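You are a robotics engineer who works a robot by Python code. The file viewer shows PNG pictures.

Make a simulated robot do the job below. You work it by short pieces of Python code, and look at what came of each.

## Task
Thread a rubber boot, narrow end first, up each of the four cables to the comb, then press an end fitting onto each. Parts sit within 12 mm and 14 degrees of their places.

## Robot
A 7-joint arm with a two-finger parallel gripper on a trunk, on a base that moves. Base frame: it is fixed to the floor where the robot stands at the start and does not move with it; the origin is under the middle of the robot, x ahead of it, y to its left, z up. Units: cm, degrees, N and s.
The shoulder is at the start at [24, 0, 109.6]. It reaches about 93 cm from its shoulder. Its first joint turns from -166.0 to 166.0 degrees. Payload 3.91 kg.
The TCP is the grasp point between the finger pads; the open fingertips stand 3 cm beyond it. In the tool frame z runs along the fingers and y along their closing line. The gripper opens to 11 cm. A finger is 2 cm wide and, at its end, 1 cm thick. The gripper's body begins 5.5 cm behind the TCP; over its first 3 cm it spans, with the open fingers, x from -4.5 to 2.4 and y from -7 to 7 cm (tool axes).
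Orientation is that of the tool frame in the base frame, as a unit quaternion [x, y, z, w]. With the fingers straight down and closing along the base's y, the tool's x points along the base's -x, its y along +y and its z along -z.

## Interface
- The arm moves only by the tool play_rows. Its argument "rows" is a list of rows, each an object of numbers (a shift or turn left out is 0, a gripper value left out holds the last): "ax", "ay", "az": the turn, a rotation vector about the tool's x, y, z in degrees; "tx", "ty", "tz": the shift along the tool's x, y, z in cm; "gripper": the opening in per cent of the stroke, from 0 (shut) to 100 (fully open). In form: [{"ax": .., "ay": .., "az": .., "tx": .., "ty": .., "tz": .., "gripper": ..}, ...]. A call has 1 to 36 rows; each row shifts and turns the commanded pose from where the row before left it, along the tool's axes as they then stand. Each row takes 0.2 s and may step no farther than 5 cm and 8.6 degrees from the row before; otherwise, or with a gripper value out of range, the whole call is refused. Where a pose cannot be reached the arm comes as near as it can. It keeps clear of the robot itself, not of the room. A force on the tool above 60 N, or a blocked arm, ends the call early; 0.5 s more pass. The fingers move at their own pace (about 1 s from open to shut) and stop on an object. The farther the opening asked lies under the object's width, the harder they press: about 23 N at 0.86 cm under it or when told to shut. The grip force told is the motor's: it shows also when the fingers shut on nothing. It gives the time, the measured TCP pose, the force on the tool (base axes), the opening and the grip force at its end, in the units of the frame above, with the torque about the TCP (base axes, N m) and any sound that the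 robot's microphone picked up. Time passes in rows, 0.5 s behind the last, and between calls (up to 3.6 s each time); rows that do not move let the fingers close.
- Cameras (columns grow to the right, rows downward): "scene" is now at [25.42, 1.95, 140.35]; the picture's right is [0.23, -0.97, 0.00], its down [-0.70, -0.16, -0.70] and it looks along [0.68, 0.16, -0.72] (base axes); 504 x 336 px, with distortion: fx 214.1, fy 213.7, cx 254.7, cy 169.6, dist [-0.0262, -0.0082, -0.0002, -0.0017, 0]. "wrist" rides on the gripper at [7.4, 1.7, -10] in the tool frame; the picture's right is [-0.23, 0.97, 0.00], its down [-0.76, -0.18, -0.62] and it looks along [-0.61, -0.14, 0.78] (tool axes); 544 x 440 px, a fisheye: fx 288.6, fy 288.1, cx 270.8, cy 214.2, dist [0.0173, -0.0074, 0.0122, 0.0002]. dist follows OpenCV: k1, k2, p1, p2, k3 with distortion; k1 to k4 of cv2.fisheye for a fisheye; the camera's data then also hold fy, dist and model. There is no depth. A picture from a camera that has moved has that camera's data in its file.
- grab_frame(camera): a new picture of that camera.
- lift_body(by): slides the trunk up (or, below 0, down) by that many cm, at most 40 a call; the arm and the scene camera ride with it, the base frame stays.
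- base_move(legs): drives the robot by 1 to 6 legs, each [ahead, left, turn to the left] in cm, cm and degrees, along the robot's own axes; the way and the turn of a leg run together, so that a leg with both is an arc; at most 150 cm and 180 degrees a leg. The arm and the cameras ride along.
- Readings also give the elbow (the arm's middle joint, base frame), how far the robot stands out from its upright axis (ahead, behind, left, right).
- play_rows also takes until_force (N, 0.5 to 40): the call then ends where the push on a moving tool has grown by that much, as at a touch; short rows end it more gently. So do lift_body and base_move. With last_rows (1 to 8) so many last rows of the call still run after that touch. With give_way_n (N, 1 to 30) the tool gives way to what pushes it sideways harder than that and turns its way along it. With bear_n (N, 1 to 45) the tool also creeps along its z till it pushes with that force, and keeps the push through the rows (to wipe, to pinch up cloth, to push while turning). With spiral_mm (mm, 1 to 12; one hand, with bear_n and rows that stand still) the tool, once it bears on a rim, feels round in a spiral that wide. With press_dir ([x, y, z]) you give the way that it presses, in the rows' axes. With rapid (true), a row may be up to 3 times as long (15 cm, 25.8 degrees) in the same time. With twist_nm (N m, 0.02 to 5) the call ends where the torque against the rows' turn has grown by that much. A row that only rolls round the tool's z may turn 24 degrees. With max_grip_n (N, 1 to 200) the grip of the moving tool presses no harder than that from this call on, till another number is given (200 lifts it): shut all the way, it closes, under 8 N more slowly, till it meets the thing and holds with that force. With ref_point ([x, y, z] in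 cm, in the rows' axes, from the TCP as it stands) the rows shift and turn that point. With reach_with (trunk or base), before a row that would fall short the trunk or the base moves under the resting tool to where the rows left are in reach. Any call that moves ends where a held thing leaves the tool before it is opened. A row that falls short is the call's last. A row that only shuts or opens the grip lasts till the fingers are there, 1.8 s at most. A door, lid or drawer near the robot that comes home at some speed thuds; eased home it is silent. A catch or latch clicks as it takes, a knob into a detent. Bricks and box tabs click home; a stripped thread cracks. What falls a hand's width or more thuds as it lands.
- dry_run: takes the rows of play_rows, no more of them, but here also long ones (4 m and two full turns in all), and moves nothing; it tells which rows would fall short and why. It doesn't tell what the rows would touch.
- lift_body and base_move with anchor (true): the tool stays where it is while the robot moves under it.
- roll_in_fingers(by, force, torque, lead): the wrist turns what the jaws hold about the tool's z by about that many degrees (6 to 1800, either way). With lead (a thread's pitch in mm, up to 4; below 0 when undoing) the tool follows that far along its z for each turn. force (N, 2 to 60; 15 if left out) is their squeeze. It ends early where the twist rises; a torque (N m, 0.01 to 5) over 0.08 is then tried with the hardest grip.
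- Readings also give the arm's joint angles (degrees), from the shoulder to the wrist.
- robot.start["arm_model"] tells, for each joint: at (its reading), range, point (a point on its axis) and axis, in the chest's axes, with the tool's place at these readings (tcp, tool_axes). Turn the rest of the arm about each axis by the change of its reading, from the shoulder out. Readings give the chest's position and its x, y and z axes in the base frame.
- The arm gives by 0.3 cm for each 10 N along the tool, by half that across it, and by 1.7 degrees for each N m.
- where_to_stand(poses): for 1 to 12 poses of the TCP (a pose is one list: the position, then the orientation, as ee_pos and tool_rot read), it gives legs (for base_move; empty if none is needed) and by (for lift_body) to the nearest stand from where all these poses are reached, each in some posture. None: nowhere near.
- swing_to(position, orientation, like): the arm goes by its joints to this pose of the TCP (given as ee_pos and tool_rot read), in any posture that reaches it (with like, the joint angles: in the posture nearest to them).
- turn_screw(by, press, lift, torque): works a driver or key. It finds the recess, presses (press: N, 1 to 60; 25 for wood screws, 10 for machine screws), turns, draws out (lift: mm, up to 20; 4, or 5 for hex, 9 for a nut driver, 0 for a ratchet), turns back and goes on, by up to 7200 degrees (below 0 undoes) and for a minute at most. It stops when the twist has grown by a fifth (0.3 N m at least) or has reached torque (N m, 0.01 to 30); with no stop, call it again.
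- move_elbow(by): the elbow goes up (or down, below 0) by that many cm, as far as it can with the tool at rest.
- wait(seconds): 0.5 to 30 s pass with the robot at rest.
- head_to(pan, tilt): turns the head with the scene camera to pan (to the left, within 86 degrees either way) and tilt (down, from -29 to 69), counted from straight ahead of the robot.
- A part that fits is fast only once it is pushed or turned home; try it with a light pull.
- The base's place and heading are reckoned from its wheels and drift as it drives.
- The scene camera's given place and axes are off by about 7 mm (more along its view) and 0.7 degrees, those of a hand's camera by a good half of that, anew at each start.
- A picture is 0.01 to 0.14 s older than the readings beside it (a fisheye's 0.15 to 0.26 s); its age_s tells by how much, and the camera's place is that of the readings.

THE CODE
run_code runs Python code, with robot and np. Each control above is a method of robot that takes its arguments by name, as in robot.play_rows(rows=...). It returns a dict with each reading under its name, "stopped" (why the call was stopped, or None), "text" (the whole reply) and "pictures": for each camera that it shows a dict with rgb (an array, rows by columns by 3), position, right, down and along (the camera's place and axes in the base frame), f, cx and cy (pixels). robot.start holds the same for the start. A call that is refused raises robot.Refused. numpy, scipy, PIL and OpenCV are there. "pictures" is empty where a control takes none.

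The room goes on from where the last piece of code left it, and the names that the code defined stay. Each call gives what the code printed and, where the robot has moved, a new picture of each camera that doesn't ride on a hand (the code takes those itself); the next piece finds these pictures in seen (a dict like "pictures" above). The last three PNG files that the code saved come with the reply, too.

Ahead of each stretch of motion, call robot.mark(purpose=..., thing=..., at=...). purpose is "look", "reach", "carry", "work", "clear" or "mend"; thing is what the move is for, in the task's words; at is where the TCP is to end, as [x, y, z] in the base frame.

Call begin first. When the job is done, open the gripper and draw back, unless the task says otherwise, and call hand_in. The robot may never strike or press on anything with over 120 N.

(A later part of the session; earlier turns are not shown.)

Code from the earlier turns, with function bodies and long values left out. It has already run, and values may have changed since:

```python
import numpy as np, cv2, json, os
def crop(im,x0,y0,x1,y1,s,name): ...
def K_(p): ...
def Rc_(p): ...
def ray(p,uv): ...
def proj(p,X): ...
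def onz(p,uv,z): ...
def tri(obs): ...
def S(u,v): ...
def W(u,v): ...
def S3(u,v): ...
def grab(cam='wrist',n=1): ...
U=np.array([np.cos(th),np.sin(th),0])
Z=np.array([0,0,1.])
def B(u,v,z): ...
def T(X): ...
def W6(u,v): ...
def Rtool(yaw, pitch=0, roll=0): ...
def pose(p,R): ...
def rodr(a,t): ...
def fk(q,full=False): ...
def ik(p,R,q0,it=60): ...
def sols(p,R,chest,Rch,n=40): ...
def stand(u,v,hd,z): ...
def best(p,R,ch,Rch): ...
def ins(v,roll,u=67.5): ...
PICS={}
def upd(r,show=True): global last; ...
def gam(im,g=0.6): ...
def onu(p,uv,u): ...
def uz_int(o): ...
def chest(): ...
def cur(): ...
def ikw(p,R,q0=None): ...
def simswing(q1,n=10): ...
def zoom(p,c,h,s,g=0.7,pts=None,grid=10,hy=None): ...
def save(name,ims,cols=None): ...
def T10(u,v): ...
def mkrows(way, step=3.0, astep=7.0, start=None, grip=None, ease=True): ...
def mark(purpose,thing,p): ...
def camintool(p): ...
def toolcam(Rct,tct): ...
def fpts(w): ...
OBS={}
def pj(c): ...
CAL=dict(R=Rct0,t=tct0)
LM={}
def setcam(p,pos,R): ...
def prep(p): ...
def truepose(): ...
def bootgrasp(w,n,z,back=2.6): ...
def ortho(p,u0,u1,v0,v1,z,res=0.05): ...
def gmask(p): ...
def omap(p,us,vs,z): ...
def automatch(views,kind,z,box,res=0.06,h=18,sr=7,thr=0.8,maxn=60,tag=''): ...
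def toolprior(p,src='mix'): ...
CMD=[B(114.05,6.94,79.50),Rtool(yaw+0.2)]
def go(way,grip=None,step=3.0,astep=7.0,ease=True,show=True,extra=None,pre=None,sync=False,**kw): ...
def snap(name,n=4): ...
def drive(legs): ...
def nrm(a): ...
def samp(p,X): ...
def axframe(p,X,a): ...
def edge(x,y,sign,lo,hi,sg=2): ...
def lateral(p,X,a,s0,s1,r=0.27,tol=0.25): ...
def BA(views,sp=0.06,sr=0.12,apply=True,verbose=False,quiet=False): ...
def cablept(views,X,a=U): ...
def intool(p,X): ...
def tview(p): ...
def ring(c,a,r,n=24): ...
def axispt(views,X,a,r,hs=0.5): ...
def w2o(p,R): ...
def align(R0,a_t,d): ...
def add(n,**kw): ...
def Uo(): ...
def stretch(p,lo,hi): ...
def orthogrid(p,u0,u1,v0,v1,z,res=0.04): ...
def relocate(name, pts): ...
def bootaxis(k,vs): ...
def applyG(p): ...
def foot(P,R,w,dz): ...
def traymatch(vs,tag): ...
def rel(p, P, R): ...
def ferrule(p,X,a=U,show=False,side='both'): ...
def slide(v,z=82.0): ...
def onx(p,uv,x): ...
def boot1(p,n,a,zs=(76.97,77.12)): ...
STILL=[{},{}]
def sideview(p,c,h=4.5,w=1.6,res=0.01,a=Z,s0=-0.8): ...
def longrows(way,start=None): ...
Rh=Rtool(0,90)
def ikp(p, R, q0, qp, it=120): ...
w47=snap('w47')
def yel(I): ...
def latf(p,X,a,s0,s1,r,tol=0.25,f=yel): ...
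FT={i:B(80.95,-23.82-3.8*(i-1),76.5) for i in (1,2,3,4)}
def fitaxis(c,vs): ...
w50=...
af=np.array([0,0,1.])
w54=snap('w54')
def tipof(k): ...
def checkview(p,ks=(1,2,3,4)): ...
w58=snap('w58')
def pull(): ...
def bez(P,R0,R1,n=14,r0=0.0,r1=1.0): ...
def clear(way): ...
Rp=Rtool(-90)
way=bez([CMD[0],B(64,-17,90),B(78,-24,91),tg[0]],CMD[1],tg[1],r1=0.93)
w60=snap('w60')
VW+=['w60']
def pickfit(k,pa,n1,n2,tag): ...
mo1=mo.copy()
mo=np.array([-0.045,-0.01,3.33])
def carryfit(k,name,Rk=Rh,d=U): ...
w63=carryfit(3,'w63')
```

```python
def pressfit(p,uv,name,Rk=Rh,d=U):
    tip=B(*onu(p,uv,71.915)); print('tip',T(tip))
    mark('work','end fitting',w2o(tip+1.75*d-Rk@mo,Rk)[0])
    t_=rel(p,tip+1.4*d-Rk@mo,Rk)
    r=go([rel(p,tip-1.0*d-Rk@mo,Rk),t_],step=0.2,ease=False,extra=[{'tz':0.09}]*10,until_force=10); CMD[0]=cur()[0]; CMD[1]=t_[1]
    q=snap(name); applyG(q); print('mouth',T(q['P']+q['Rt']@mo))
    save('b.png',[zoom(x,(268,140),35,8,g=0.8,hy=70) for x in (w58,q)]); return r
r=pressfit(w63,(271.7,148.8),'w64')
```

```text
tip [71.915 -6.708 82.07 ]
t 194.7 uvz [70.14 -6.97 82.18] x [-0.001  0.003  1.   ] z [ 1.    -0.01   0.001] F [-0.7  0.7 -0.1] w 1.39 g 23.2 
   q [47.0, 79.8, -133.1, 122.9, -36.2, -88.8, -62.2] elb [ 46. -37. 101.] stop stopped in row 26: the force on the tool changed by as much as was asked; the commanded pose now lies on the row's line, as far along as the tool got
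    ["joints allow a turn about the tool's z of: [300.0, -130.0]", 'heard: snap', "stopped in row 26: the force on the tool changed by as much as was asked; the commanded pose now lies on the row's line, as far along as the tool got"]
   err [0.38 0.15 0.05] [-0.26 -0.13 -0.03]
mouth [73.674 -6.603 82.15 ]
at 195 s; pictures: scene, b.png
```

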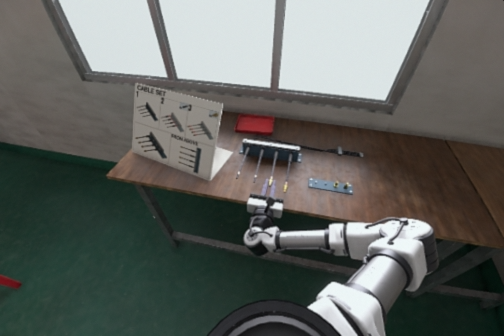

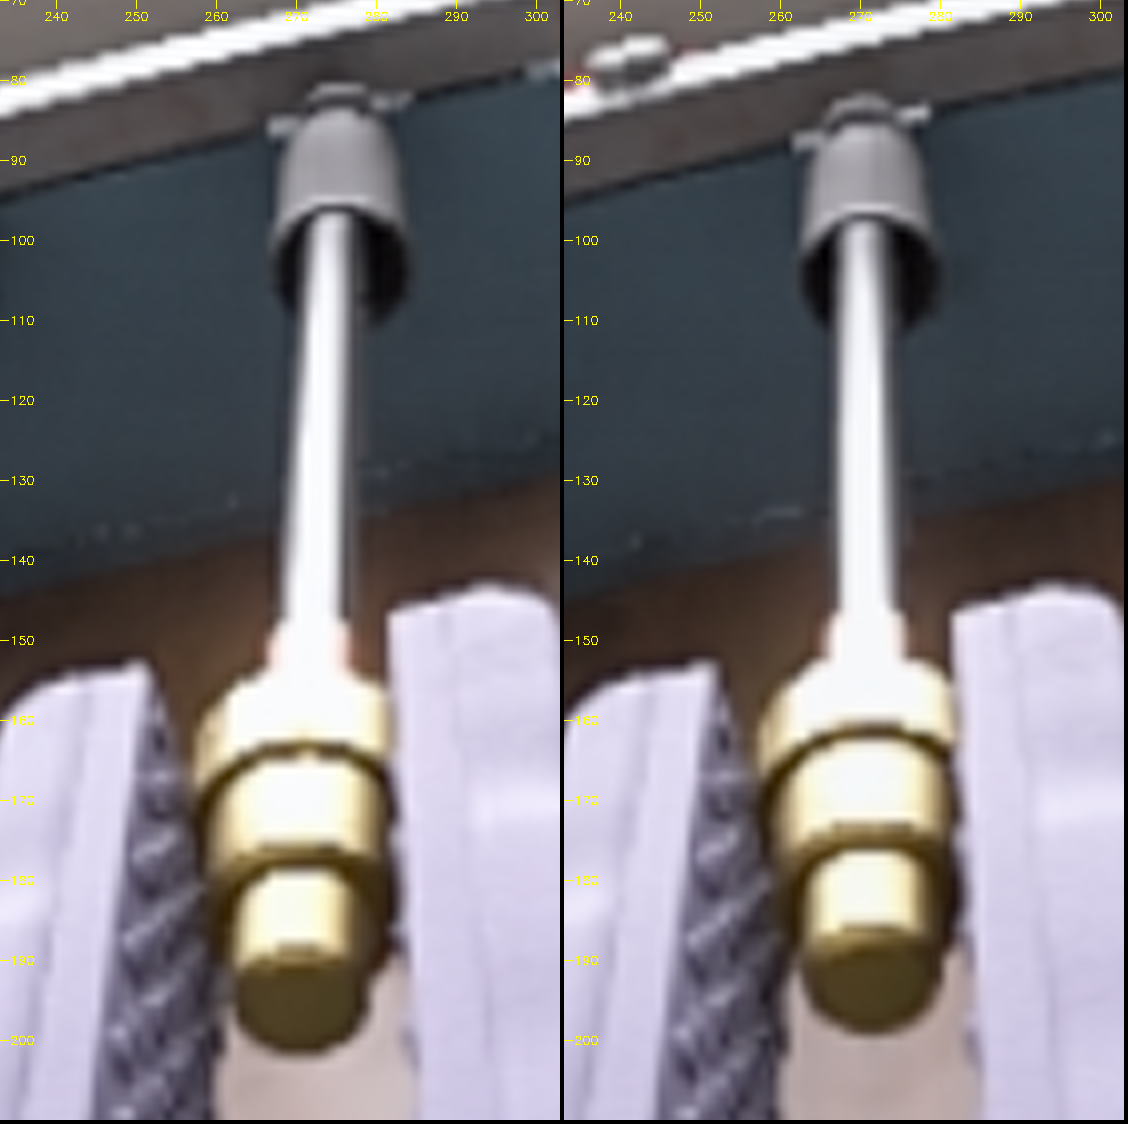

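```python
def tonext(k,n0,n1,tag):
    mark('clear','end fitting',CMD[0]+B(-4,0,1.5))
    r=go([(CMD[0]+B(-4,0,1.5),CMD[1])],pre=[{'gripper':23}],step=1.5)
    p=snap(n0); applyG(p); crop(gam(p['rgb'],0.8),0,0,544,440,2,'a.png'); assert 'heard' not in r['text']
    tg=w2o(FT[k]+6.45*Z,Rp); v0=T(CMD[0])[1]
    way=bez([CMD[0],B(63,v0-5,91),tg[0]+B(-2.5,0,8),tg[0]],CMD[1],tg[1],r1=0.93); c=clear(way); print(c); assert min(a for a,b in c)>2.3
    mark('reach','end fitting',w2o(FT[k]+3.15*Z,Rp)[0])
    r=go(way,extra=STILL)
    p=snap(n1); applyG(p); VW.append(n1)
    automatch(['w2','w47','w48','w49','w60',n1],'table',CAL['zt'],(67,95,-55,-10),tag=tag,h=14,maxn=30); BA(VW,sp=0.1)
    crop(gam(p['rgb'],0.8),0,0,544,440,2,'wrist.png')
    FT[k]=fitaxis(FT[k],['w48','w49',n1]); print(intool(p,FT[k])); return p
r=pull()
if r['stopped'] and 'pop' not in r['text']: w66=tonext(3,'w65','w66','p')
```

```text
t 196.3 uvz [70.11 -7.09 82.32] x [-0.001  0.003  1.   ] z [ 1.    -0.01   0.001] F [-0.7  0.5 -0.9] w 1.39 g 23.2 
   q [47.1, 79.9, -133.1, 123.0, -36.3, -88.7, -62.1] elb [ 46. -38. 101.] stop stopped in row 5: the force on the tool changed by as much as was asked; the commanded pose now lies on the row's line, as far along as the tool got
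    ["joints allow a turn about the tool's z of: [300.0, -130.0]", "stopped in row 5: the force on the tool changed by as much as was asked; the commanded pose now lies on the row's line, as far along as the tool got"]
   pulled back [-0.03 -0.13  0.14]
t 198.3 uvz [66.07 -7.11 83.65] x [0.    0.001 1.   ] z [ 1.    -0.012 -0.   ] F [ 0.5 -0.8 -0.6] w 2.52 g 0.1 
   q [49.1, 80.3, -135.3, 130.1, -38.2, -93.6, -64.7] elb [ 45. -39. 101.] stop None
    ["joints allow a turn about the tool's z of: [290.0, -130.0]"]
   err [-0.04 -0.02 -0.17] [-0.17 -0.07 -0.13]
[(2.9, 83.7), (3.5, 84.4), (3.9, 84.9), (4.6, 85.3), (5.6, 85.4), (7.1, 85.5), (9.0, 85.3), (10.7, 85.0), (12.1, 84.6), (13.5, 84.0), (14.7, 83.3), (15.7, 82.4), (16.5, 81.3), (16.0, 79.8)]
t 202.8 uvz [ 80.82 -32.08  82.86] x [-0.009 -1.    -0.002] z [-0.001  0.002 -1.   ] F [0.4 0.2 0.3] w 2.52 g 0.0 
   q [48.4, 70.3, -70.2, 68.4, 64.3, -100.0, -76.2] elb [ 45. -37.  99.] stop None
    ['mean force: [0.11, -0.4, -0.08]', "joints allow a turn about the tool's z of: [260.0, -100.0]"]
   err [ 0.25 -0.18 -0.1 ] [ 0.09  0.07 -0.16]
table 30 {'w2': 13, 'w47': 10, 'w48': 22, 'w49': 16, 'w60': 9, 'w66': 7}
cost 360.9 n 1291 cal [-0.536 -0.66   0.165 -0.172  0.107 -0.118  0.095 -0.012  0.002 75.97 ] rms 0.135 grp 0.36 [ 0.2   0.47 -0.01]
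   w49 [ 0.01 -0.08  0.04 -0.05 -0.03  0.1 ] [ 80.98 -27.55  79.7 ]
   w60 [ 0.08 -0.1  -0.05  0.15 -0.01  0.04] [ 80.93 -23.71  83.1 ]
   w61 [ 0.02  0.01  0.03 -0.02  0.04 -0.01] [ 80.89 -23.9   79.83]
   w66 [ 0.02  0.04 -0.06 -0.11  0.03  0.03] [ 81.04 -31.55  82.88]
axis [ 80.9  -31.41  76.95] [1.51, 1.49, 1.53] [-0.  0.  0.]
[-0.124  0.126  6.377]
at 203 s; pictures: scene, a.png, wrist.png
```

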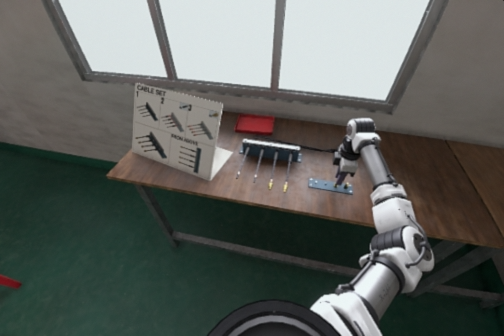

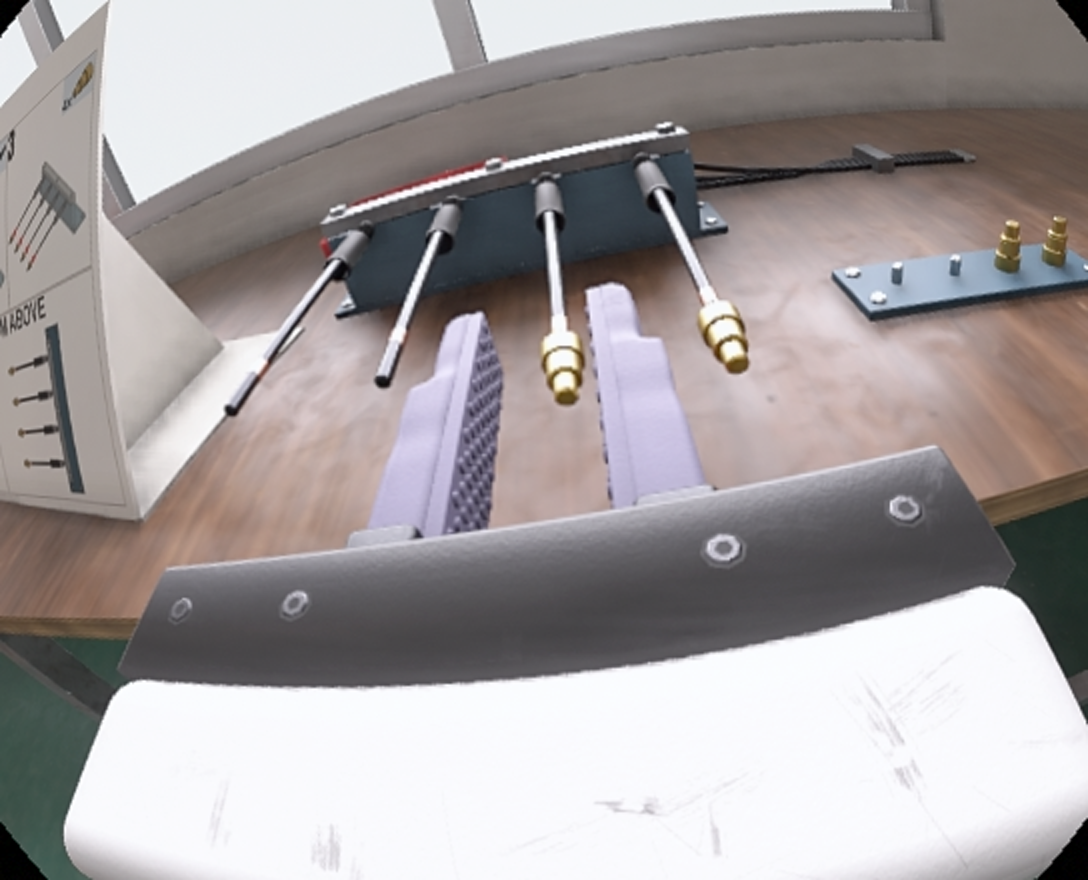

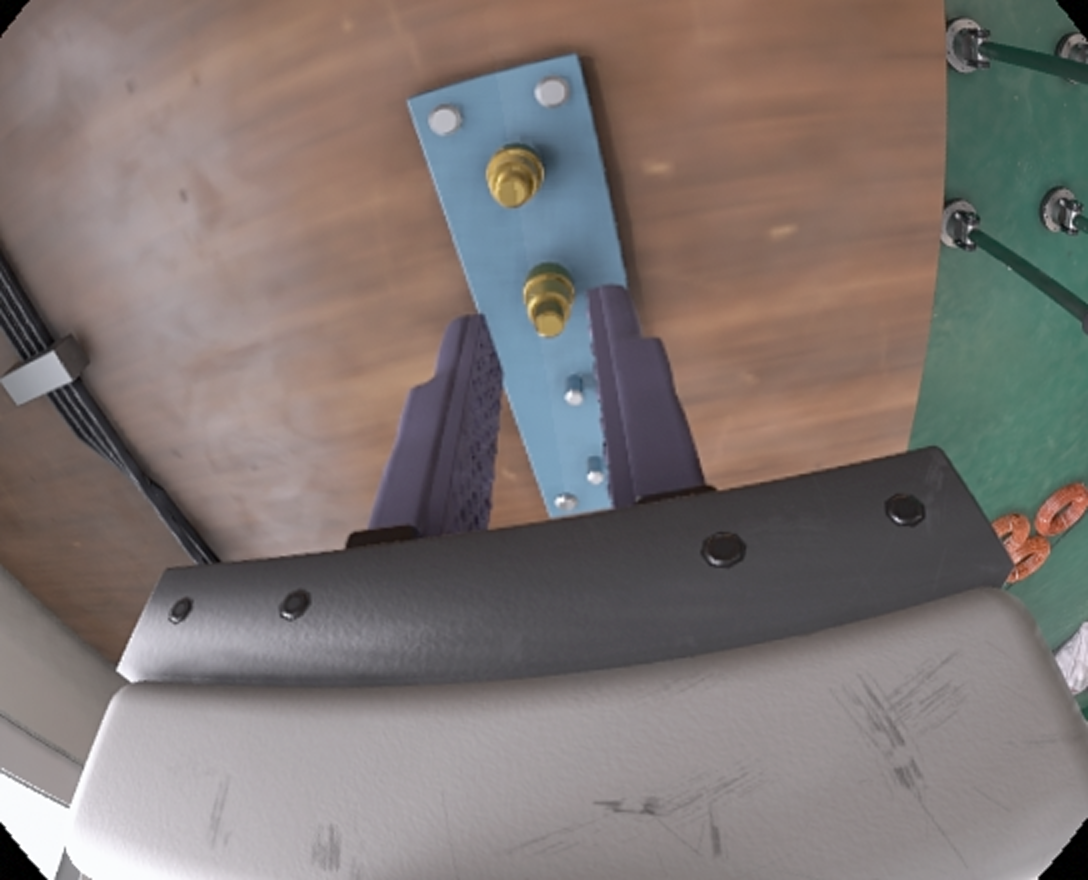

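```python
m_=pickfit(3,w66,'w67','w68','p')
# cable 2: shape near the tip from the views at hand
print([T(cablept(['w47','w63'],B(u,-0.68,81.75))).round(2) for u in (73,)],[T(cablept(['w47','w46'],B(u,-0.6,81.85))).round(2) for u in (78,81)])
print(T(tri([(w47,OBS['G2']['w47']),(w63,W(387,309))])[0]))
```

```text
t 205.0 uvz [ 80.48 -31.8   79.81] x [-0.002 -1.     0.006] z [ 0.002 -0.006 -1.   ] F [ 0.5 -0.2 -0.2] w 2.52 g 0.1 
   q [49.1, 68.6, -73.0, 68.5, 63.5, -96.9, -76.4] elb [ 45. -37.  97.] stop None
    ["joints allow a turn about the tool's z of: [270.0, -100.0]"]
   err [ 0.05 -0.03  0.07] [-0.2   0.01  0.01]
table 30 {'w2': 13, 'w46': 11, 'w48': 25, 'w49': 19, 'w66': 8, 'w67': 7}
cost 366.9 n 1297 cal [-0.531 -0.673  0.168 -0.175  0.109 -0.117  0.095 -0.012  0.002 75.974] rms 0.136 grp 0.34 [ 0.21  0.47 -0.01]
   w60 [ 0.05 -0.1  -0.06  0.14  0.01  0.04] [ 80.93 -23.69  83.1 ]
   w61 [ 0.01  0.02  0.02 -0.03  0.06 -0.  ] [ 80.89 -23.89  79.83]
   w66 [ 0.02  0.05 -0.09 -0.11  0.05  0.04] [ 81.04 -31.54  82.88]
   w67 [-0.01 -0.   -0.01  0.04 -0.07 -0.03] [ 80.8  -31.39  79.76]
in hand [-0.005 -0.089  3.26 ]
t 206.0 uvz [ 80.52 -31.92  79.66] x [-0.002 -1.     0.005] z [ 0.004 -0.005 -1.   ] F [ 2.5 -0.1 -0.2] w 1.39 g 23.9 
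   q [49.1, 68.6, -73.0, 68.5, 63.4, -96.8, -76.4] elb [ 45. -37.  97.] stop None
    ['mean force: [1.4, 0.63, 0.1]', "joints allow a turn about the tool's z of: [270.0, -100.0]"]
[array([73.  , -0.25, 81.15])] [array([78.  , -0.59, 81.7 ]), array([81.  , -0.58, 81.79])]
[74.724 -0.811 81.749]
at 206 s; pictures: scene, b.png
```

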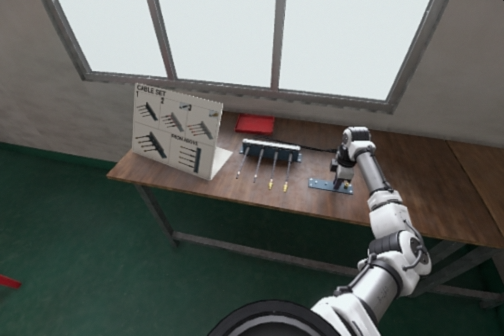

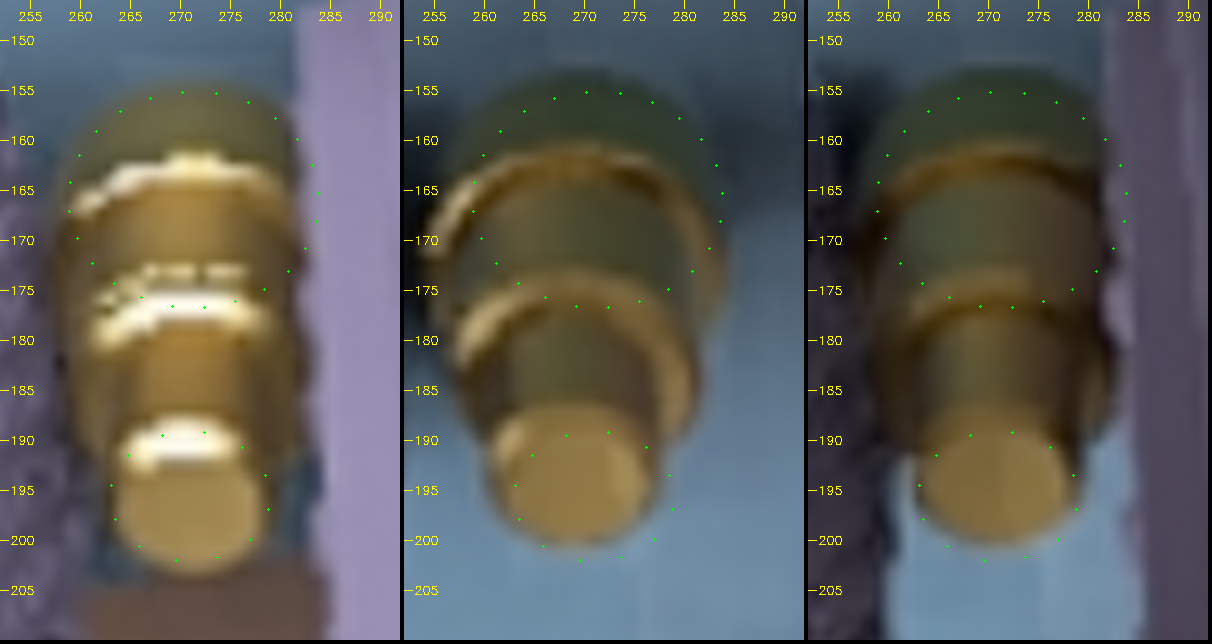

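```python
mo=np.array([-0.03,-0.02,3.26])
d2=nrm(B(91.9,-0.48,82.0)-LM['t2']); R2=align(Rh,af,d2); print(T(d2))
w69=carryfit(2,'w69',R2,d2)
```

```text
[1.    0.013 0.017]
[(15.4, 78.5), (15.6, 80.4), (14.7, 81.8), (13.6, 82.9), (12.4, 83.8), (10.8, 84.5), (8.8, 85.0), (6.6, 85.3), (5.2, 85.3), (3.9, 85.1), (3.3, 84.8), (3.1, 84.1), (2.5, 83.3), (1.8, 82.2), (1.0, 80.6)]
t 210.9 uvz [66.76 -1.34 81.41] x [-0.016 -0.002  1.   ] z [1.    0.005 0.016] F [-0.7  0.5  0. ] w 1.39 g 23.2 
   q [40.9, 73.0, -132.6, 123.3, -39.0, -96.1, -67.5] elb [ 47. -34.  97.] stop None
    ['mean force: [0.18, 0.1, -0.49]', "joints allow a turn about the tool's z of: [280.0, -130.0]"]
   err [-0.01 -0.13 -0.2 ] [ 0.1   0.07 -0.08]
mouth [70.207 -0.838 81.44 ] tip [71.92  -0.733 81.655]
at 211 s; pictures: scene, wrist.png, b.png, a.png
```

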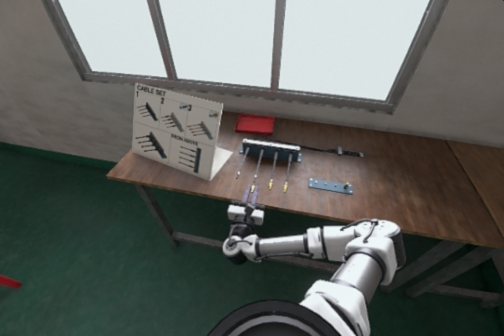

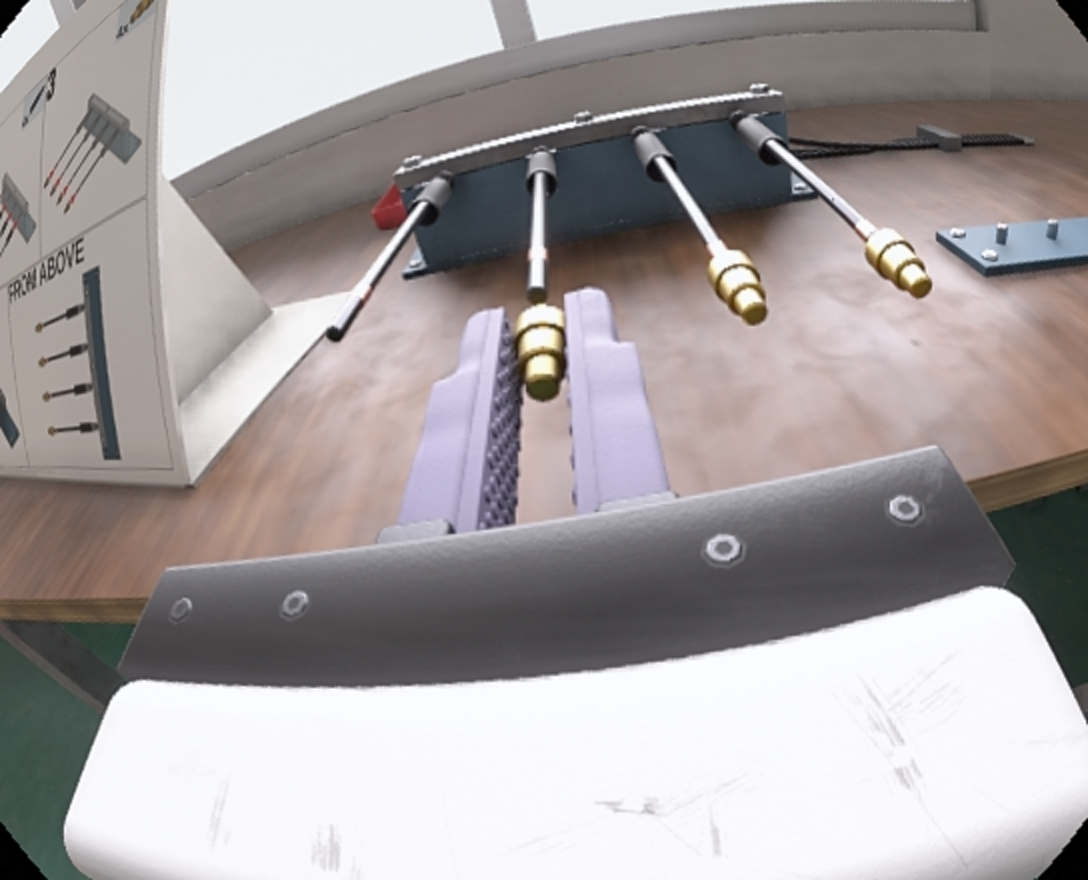

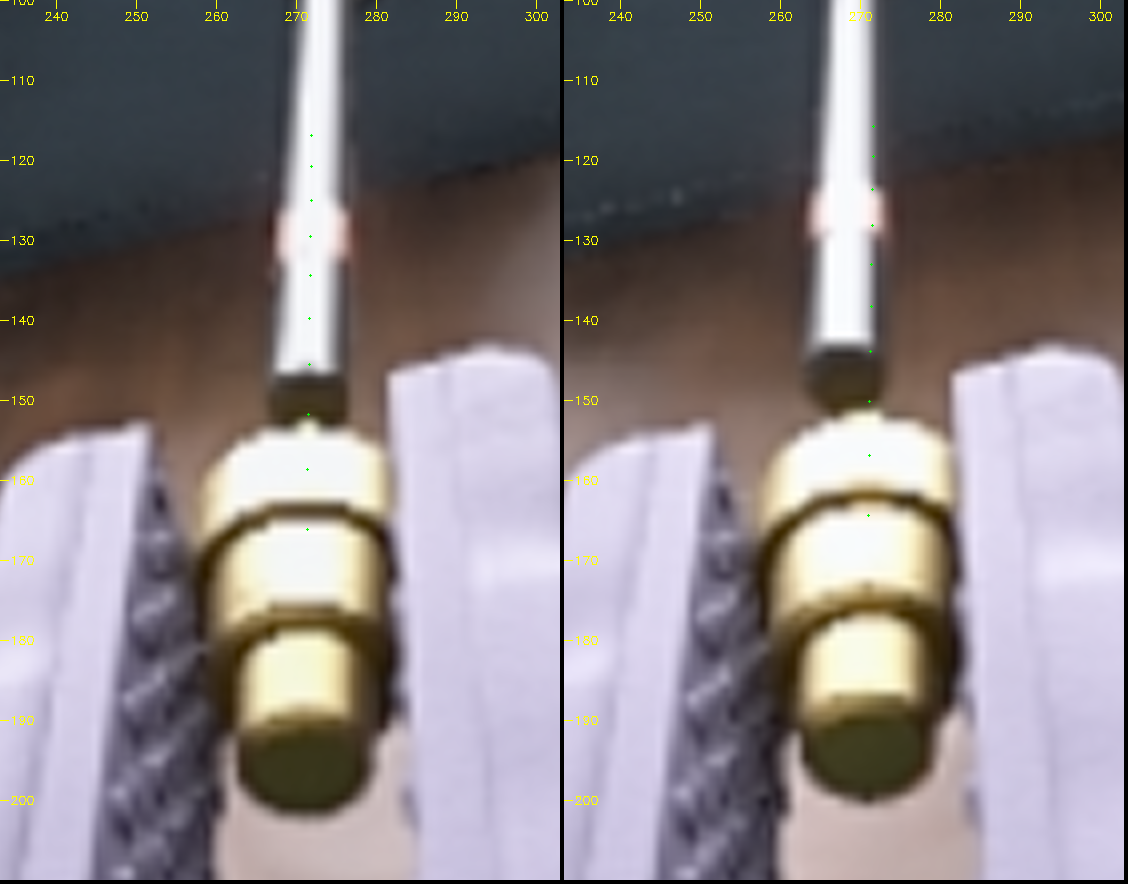

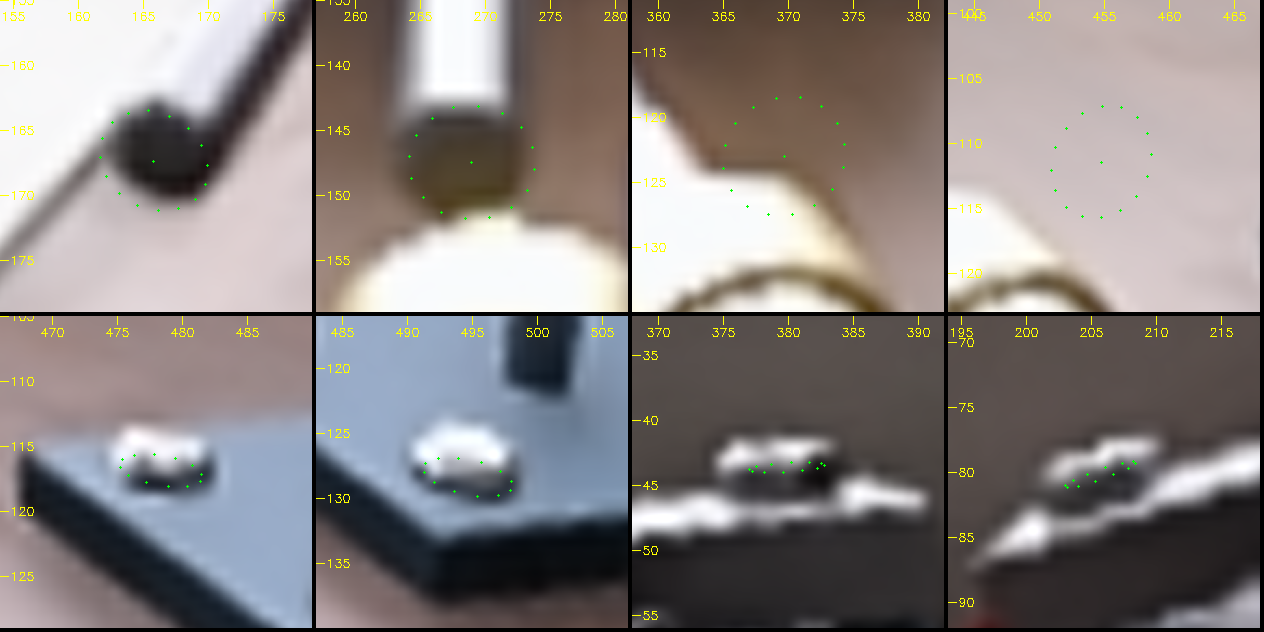

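```python
r=pressfit(w69,(268.9,147.4),'w70',R2,d2)
```

```text
tip [71.915 -0.732 81.663]
t 216.6 uvz [70.28 -1.11 81.92] x [-0.018  0.006  1.   ] z [1.    0.004 0.018] F [-0.9 -0.3  0.4] w 1.39 g 22.7 
   q [40.1, 74.0, -129.3, 119.3, -36.2, -91.6, -66.9] elb [ 48. -34.  98.] stop stopped in row 26: the force on the tool changed by as much as was asked; the commanded pose now lies on the row's line, as far along as the tool got
    ["joints allow a turn about the tool's z of: [290.0, -130.0]", 'heard: snap', "stopped in row 26: the force on the tool changed by as much as was asked; the commanded pose now lies on the row's line, as far along as the tool got"]
   err [ 0.4  -0.    0.06] [-0.18 -0.02 -0.29]
mouth [73.755 -0.674 81.86 ]
at 217 s; pictures: scene, b.png
```

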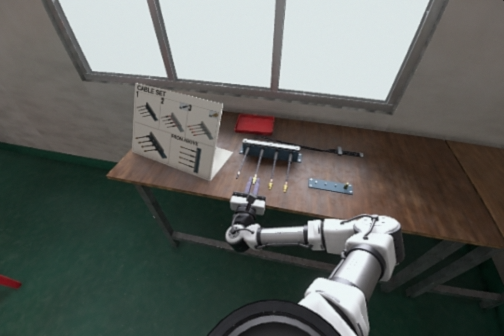

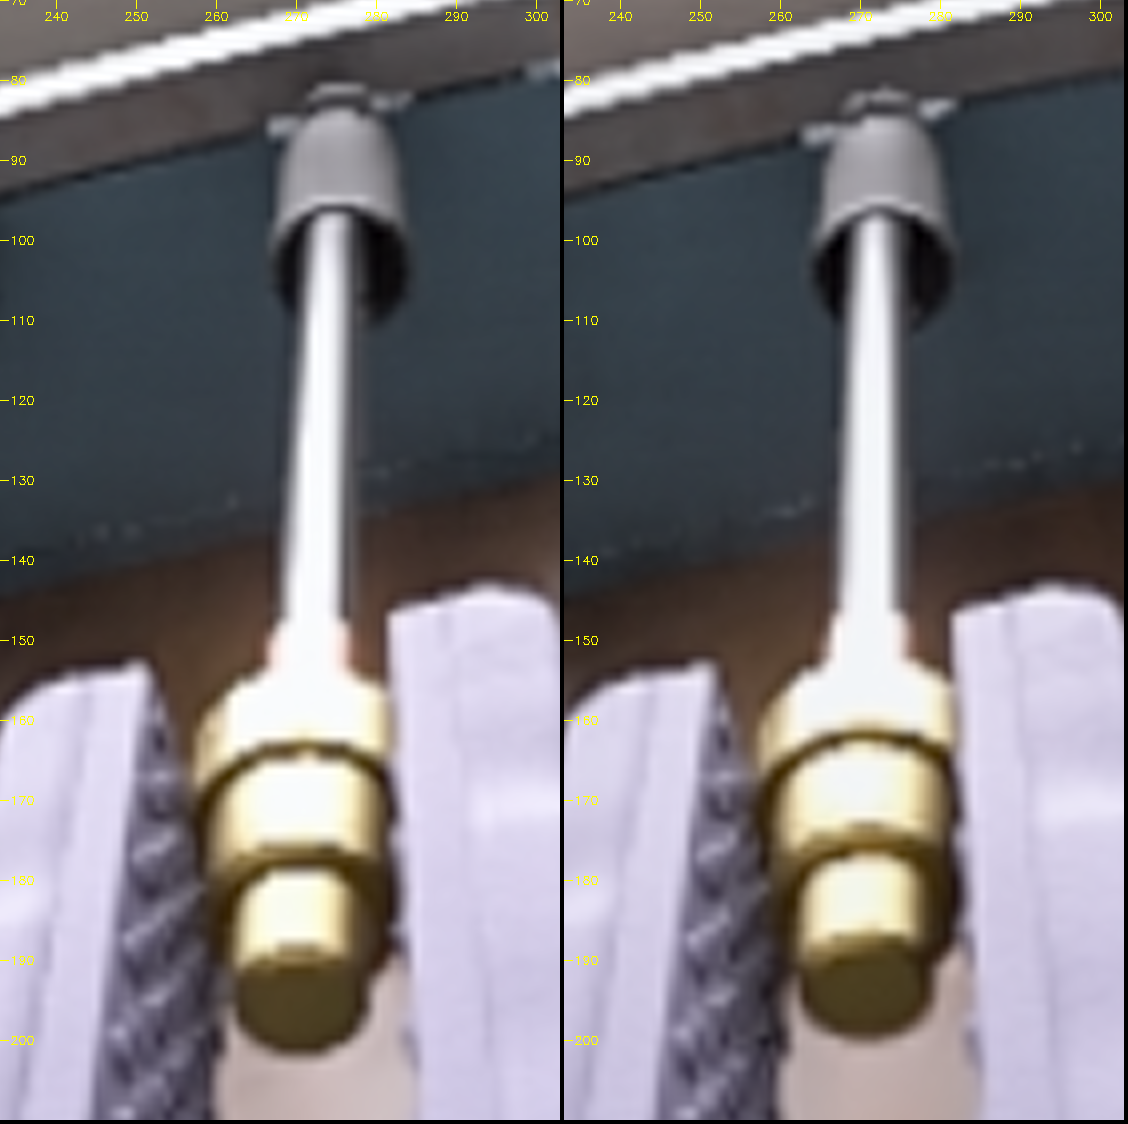

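```python
r=pull()
if r['stopped'] and 'pop' not in r['text']: w72=tonext(4,'w71','w72','q')
```

```text
t 218.6 uvz [70.28 -1.13 81.92] x [-0.018  0.006  1.   ] z [1.    0.004 0.018] F [ 0.3 -0.   0.1] w 1.39 g 23.2 
   q [40.1, 74.1, -129.3, 119.3, -36.2, -91.6, -66.9] elb [ 48. -33.  98.] stop stopped in row 7: the force on the tool changed by as much as was asked; the commanded pose now lies on the row's line, as far along as the tool got
    ["joints allow a turn about the tool's z of: [290.0, -130.0]", "stopped in row 7: the force on the tool changed by as much as was asked; the commanded pose now lies on the row's line, as far along as the tool got"]
   pulled back [ 0.   -0.02  0.  ]
t 220.9 uvz [66.29 -1.18 83.4 ] x [-0.018  0.004  1.   ] z [1.    0.005 0.018] F [ 0.2  0.  -0.3] w 2.49 g 0.0 
   q [41.5, 74.2, -131.2, 126.5, -37.9, -96.9, -69.9] elb [ 47. -34.  98.] stop None
    ["joints allow a turn about the tool's z of: [290.0, -130.0]"]
   err [ 0.01 -0.05 -0.02] [-0.1  -0.03 -0.21]
[(2.7, 83.5), (3.2, 84.2), (3.8, 84.8), (3.7, 85.2), (4.4, 85.4), (5.8, 85.4), (8.1, 85.3), (10.6, 85.0), (12.7, 84.6), (14.6, 84.0), (16.6, 83.3), (18.4, 82.4), (19.7, 81.3), (19.6, 79.8)]
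t 225.5 uvz [ 80.45 -35.8   82.74] x [-0.007 -1.     0.   ] z [ 0.  0. -1.] F [0.1 0.8 0.4] w 2.49 g 0.0 
   q [48.5, 67.1, -62.8, 65.4, 57.3, -102.8, -83.0] elb [ 45. -37.  97.] stop None
    ['mean force: [-0.12, -0.02, 0.07]', "joints allow a turn about the tool's z of: [270.0, -90.0]"]
   err [-0.11 -0.1  -0.22] [-0.   -0.   -0.09]
table 30 {'w2': 14, 'w47': 11, 'w48': 21, 'w49': 15, 'w60': 9, 'w72': 8}
cost 382.1 n 1375 cal [-0.536 -0.651  0.17  -0.172  0.104 -0.117  0.095 -0.012  0.002 75.973] rms 0.134 grp 0.34 [ 0.21  0.46 -0.02]
   w61 [ 0.02  0.02  0.03 -0.02  0.05  0.  ] [ 80.9  -23.9   79.83]
   w66 [ 0.02  0.05 -0.09 -0.11  0.04  0.05] [ 81.04 -31.56  82.88]
   w67 [-0.02 -0.01 -0.01  0.04 -0.08 -0.02] [ 80.8  -31.41  79.76]
   w72 [ 0.05  0.1  -0.02 -0.01  0.04 -0.08] [ 80.8  -35.31  82.69]
axis [ 80.97 -35.21  76.95] [1.48, 1.44, 1.54] [-0.  0.  0.]
[-0.081 -0.178  6.186]
at 225 s; pictures: scene, a.png, wrist.png
```

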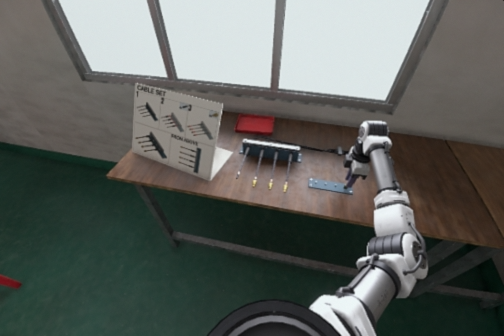

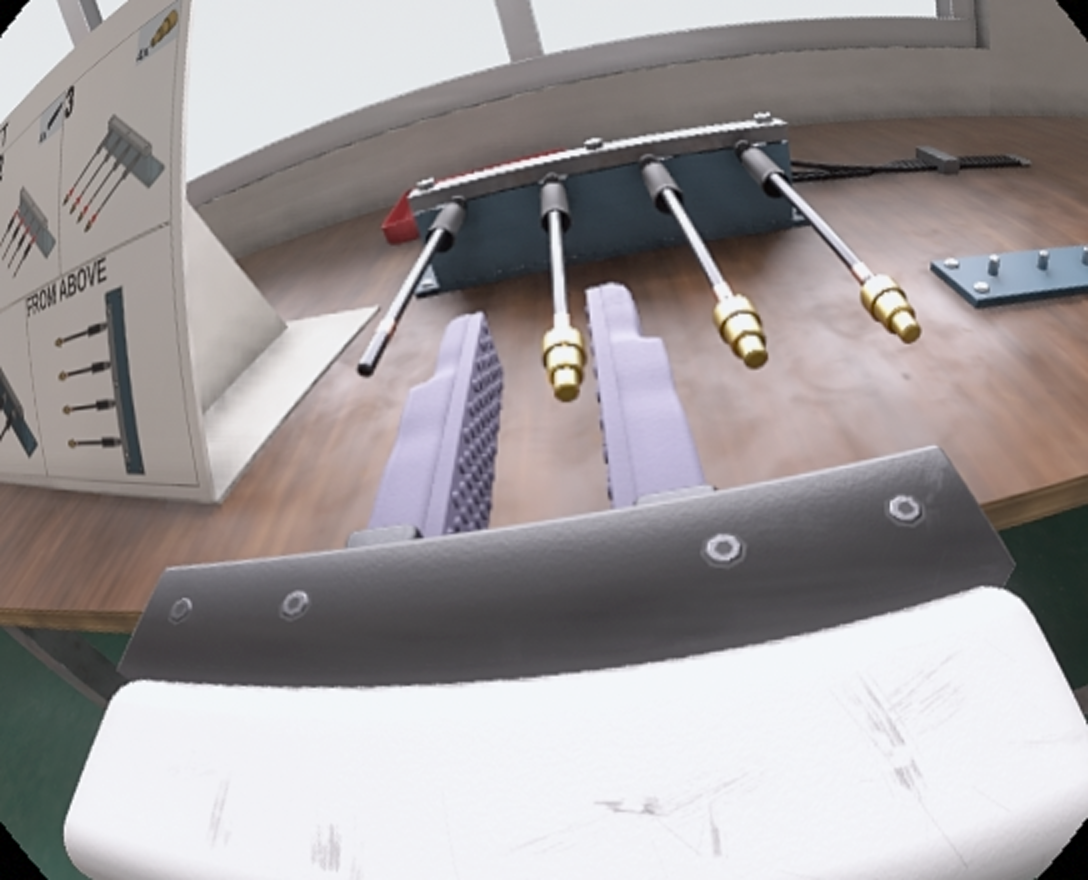

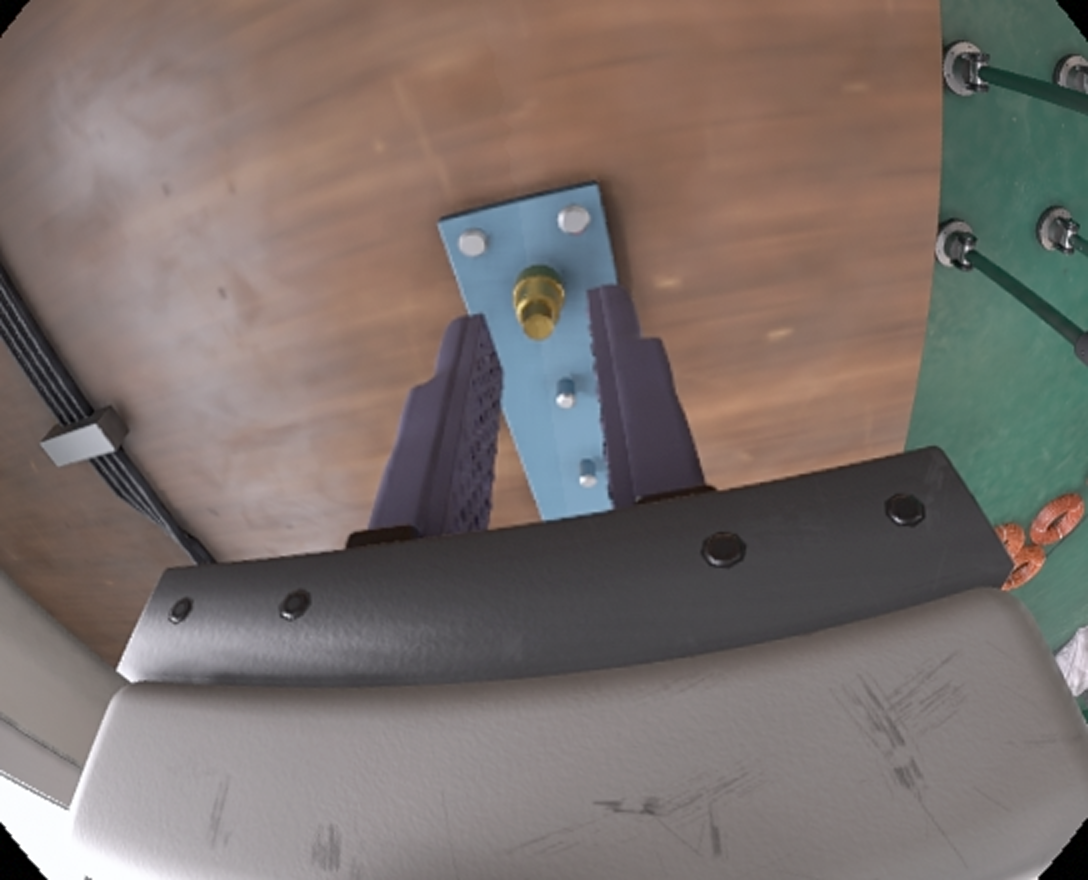

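```python
FT[4]=FT[4]-0.04*U
m_=pickfit(4,w72,'w73','w74','q')
```

```text
t 227.7 uvz [ 80.66 -35.56  79.85] x [-0.007 -1.     0.   ] z [ 0.  0. -1.] F [-0.4  0.9 -0.5] w 2.49 g 0.0 
   q [47.9, 65.2, -63.6, 63.6, 55.8, -100.0, -83.9] elb [ 45. -36.  96.] stop None
    ["joints allow a turn about the tool's z of: [290.0, -90.0]"]
   err [-0.02  0.05 -0.08] [ 0.13  0.13 -0.17]
table 30 {'w2': 12, 'w46': 12, 'w48': 24, 'w49': 18, 'w72': 11, 'w73': 9}
cost 385.1 n 1383 cal [-0.537 -0.661  0.17  -0.172  0.107 -0.118  0.095 -0.012  0.002 75.975] rms 0.134 grp 0.34 [ 0.21  0.47 -0.02]
   w66 [ 0.02  0.05 -0.09 -0.11  0.05  0.04] [ 81.04 -31.55  82.88]
   w67 [-0.02 -0.01 -0.02  0.04 -0.07 -0.02] [ 80.81 -31.4   79.76]
   w72 [ 0.09  0.12 -0.02 -0.01  0.05 -0.08] [ 80.81 -35.3   82.69]
   w73 [-0.02 -0.03  0.05  0.01 -0.04  0.03] [ 81.04 -35.13  79.86]
in hand [0.082 0.109 3.357]
at 228 s; pictures: scene
```

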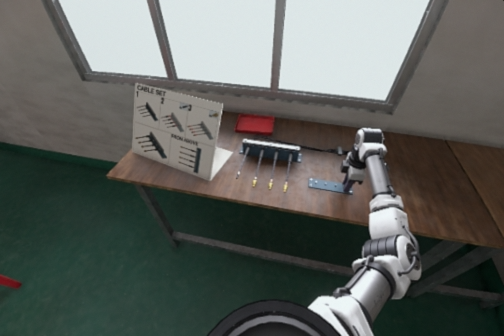

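```python
r=go([(CMD[0]+CMD[1]@np.array([0.05,0.08,0.16]),CMD[1])],step=0.5,extra=[{'gripper':0},{}])
w74=snap('w74'); applyG(w74); VW.append('w74')
automatch(['w2','w48','w49','w72','w73','w74'],'table',CAL['zt'],(67,95,-55,-10),tag='q',h=14,maxn=35); BA(VW,sp=0.1); m_=intool(w74,FT[4]); print('in hand',m_)
pts=proj(tview(w74),np.r_[ring(mo1,Z,.66),ring(mo1-2.7*Z,Z,.36,12)])
save('b.png',[zoom(x,(272,178),20,10,g=0.8,hy=32,pts=pts,grid=5) for x in (w50,PICS['w73'],w74)])
```

```text
t 228.8 uvz [ 80.43 -35.64  79.66] x [-0.007 -1.     0.   ] z [ 0.  0. -1.] F [-0.2 -0.7 -0.2] w 1.4 g 23.1 
   q [48.1, 65.0, -63.7, 63.9, 55.7, -100.1, -83.8] elb [ 45. -36.  96.] stop None
    ['mean force: [0.08, 0.38, -0.17]', "joints allow a turn about the tool's z of: [290.0, -90.0]"]
   err [-0.18  0.02 -0.11] [ 0.13  0.13 -0.17]
table 35 {'w2': 18, 'w48': 27, 'w49': 23, 'w72': 12, 'w73': 12, 'w74': 11}
cost 384.6 n 1400 cal [-0.534 -0.669  0.171 -0.175  0.108 -0.115  0.094 -0.012  0.002 75.974] rms 0.133 grp 0.35 [ 0.22  0.47 -0.02]
   w67 [-0.01 -0.   -0.02  0.03 -0.07 -0.02] [ 80.81 -31.4   79.76]
   w72 [ 0.05  0.09 -0.02 -0.03  0.06 -0.1 ] [ 80.8  -35.29  82.67]
   w73 [-0.02 -0.08  0.03  0.   -0.04  0.03] [ 81.04 -35.13  79.85]
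   w74 [-0.01  0.02  0.03  0.07 -0.02 -0.01] [ 80.92 -35.15  79.64]
in hand [ 0.07  -0.008  3.143]
at 229 s; pictures: scene, b.png
```

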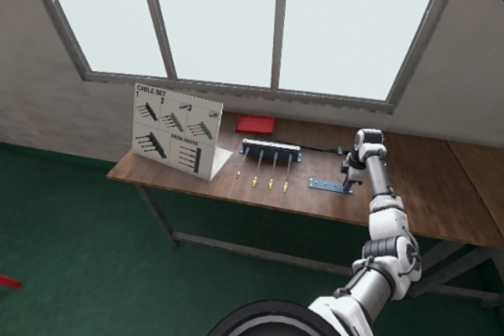

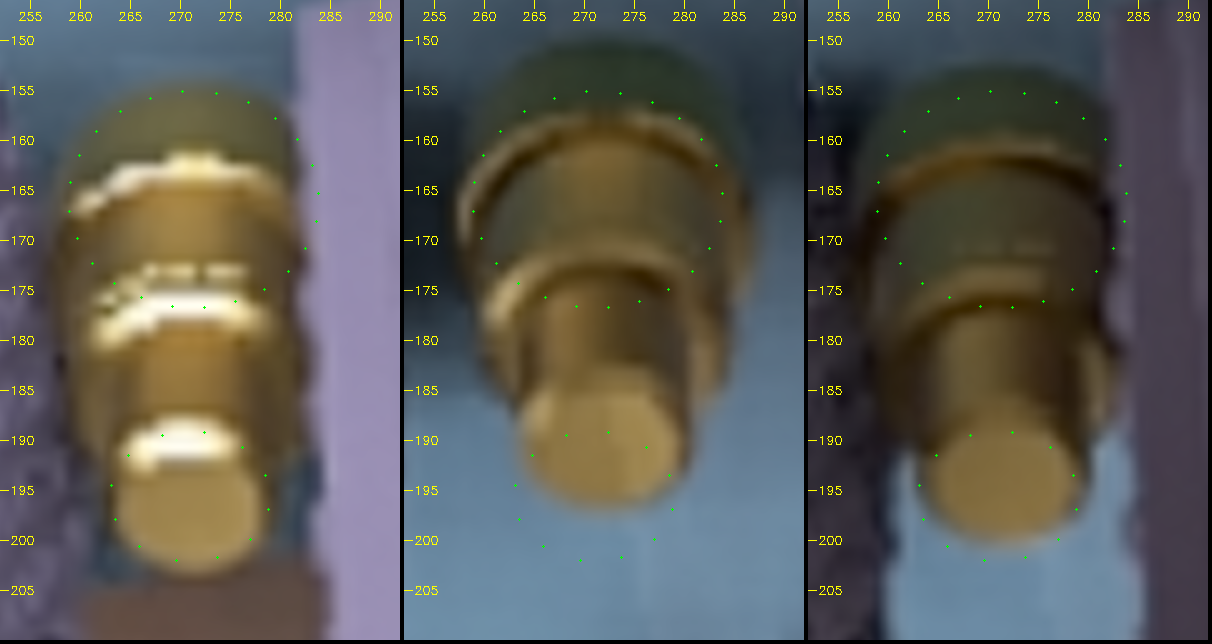

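```python
mo=np.array([0.05,0.0,3.14]); LM['t1']=B(71.9,5.8,82.02)
d1=nrm(B(91.9,5.52,82.0)-LM['t1']); R1=align(Rh,af,d1)
def carryfit(k,name,Rk=Rh,d=U):
    tg=w2o(LM['t%d'%k]-1.7*d-Rk@mo,Rk); mark('carry','end fitting',tg[0]); p0=CMD[0]+2.0*Z; v=T(tg[0])[1]
    way=[(p0,CMD[1])]+bez([p0,p0+B(-1,0,11),B(61,v-5,91.5),tg[0]],CMD[1],tg[1],r0=0.05,r1=0.97); c=clear(way); print(c)
    assert min(a for a,b in c[:-2])>2.4
    rows0=[{'tz':-0.4},{'tz':-0.7}]; keep=CMD[0].copy(); CMD[0]=CMD[0]-1.1*CMD[1][:,2]
    try: r=go(way,pre=rows0,extra=STILL)
    except RuntimeError: CMD[0]=keep; raise
    p=snap(name); applyG(p); print('mouth',T(p['P']+p['Rt']@mo),'tip',T(LM['t%d'%k])); crop(gam(p['rgb'],0.8),0,0,544,440,2,'wrist.png')
    save('b.png',[zoom(x,(268,155),35,8,g=0.8,hy=55,pts=proj(tview(x),[m+s*af for s in np.arange(0,8,.85)])) for x,m in ((w54,mo1),(p,mo))]); checkview(p); return p
w75=carryfit(1,'w75',R1,d1)
```

```text
[(19.1, 78.6), (19.1, 80.6), (17.7, 82.2), (15.8, 83.4), (13.9, 84.4), (11.8, 85.1), (8.9, 85.6), (6.4, 85.9), (4.7, 85.9), (4.2, 85.7), (4.0, 85.3), (3.7, 84.6), (3.0, 83.7), (1.9, 82.6), (1.2, 81.0)]
t 233.9 uvz [66.9   5.34 81.99] x [ 0.005 -0.005  1.   ] z [ 1.    -0.02  -0.005] F [ 0.   0.  -0.7] w 1.4 g 23.2 
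   q [32.6, 65.6, -124.1, 119.3, -36.4, -99.2, -75.4] elb [ 49. -28.  93.] stop None
    ['mean force: [0.69, 0.14, -0.15]', "joints allow a turn about the tool's z of: [280.0, -140.0]"]
   err [-0.01 -0.14 -0.01] [ 0.29  0.22 -0.03]
mouth [70.192  5.69  82.005] tip [71.9   5.8  82.02]
at 234 s; pictures: scene, wrist.png, b.png, a.png
```

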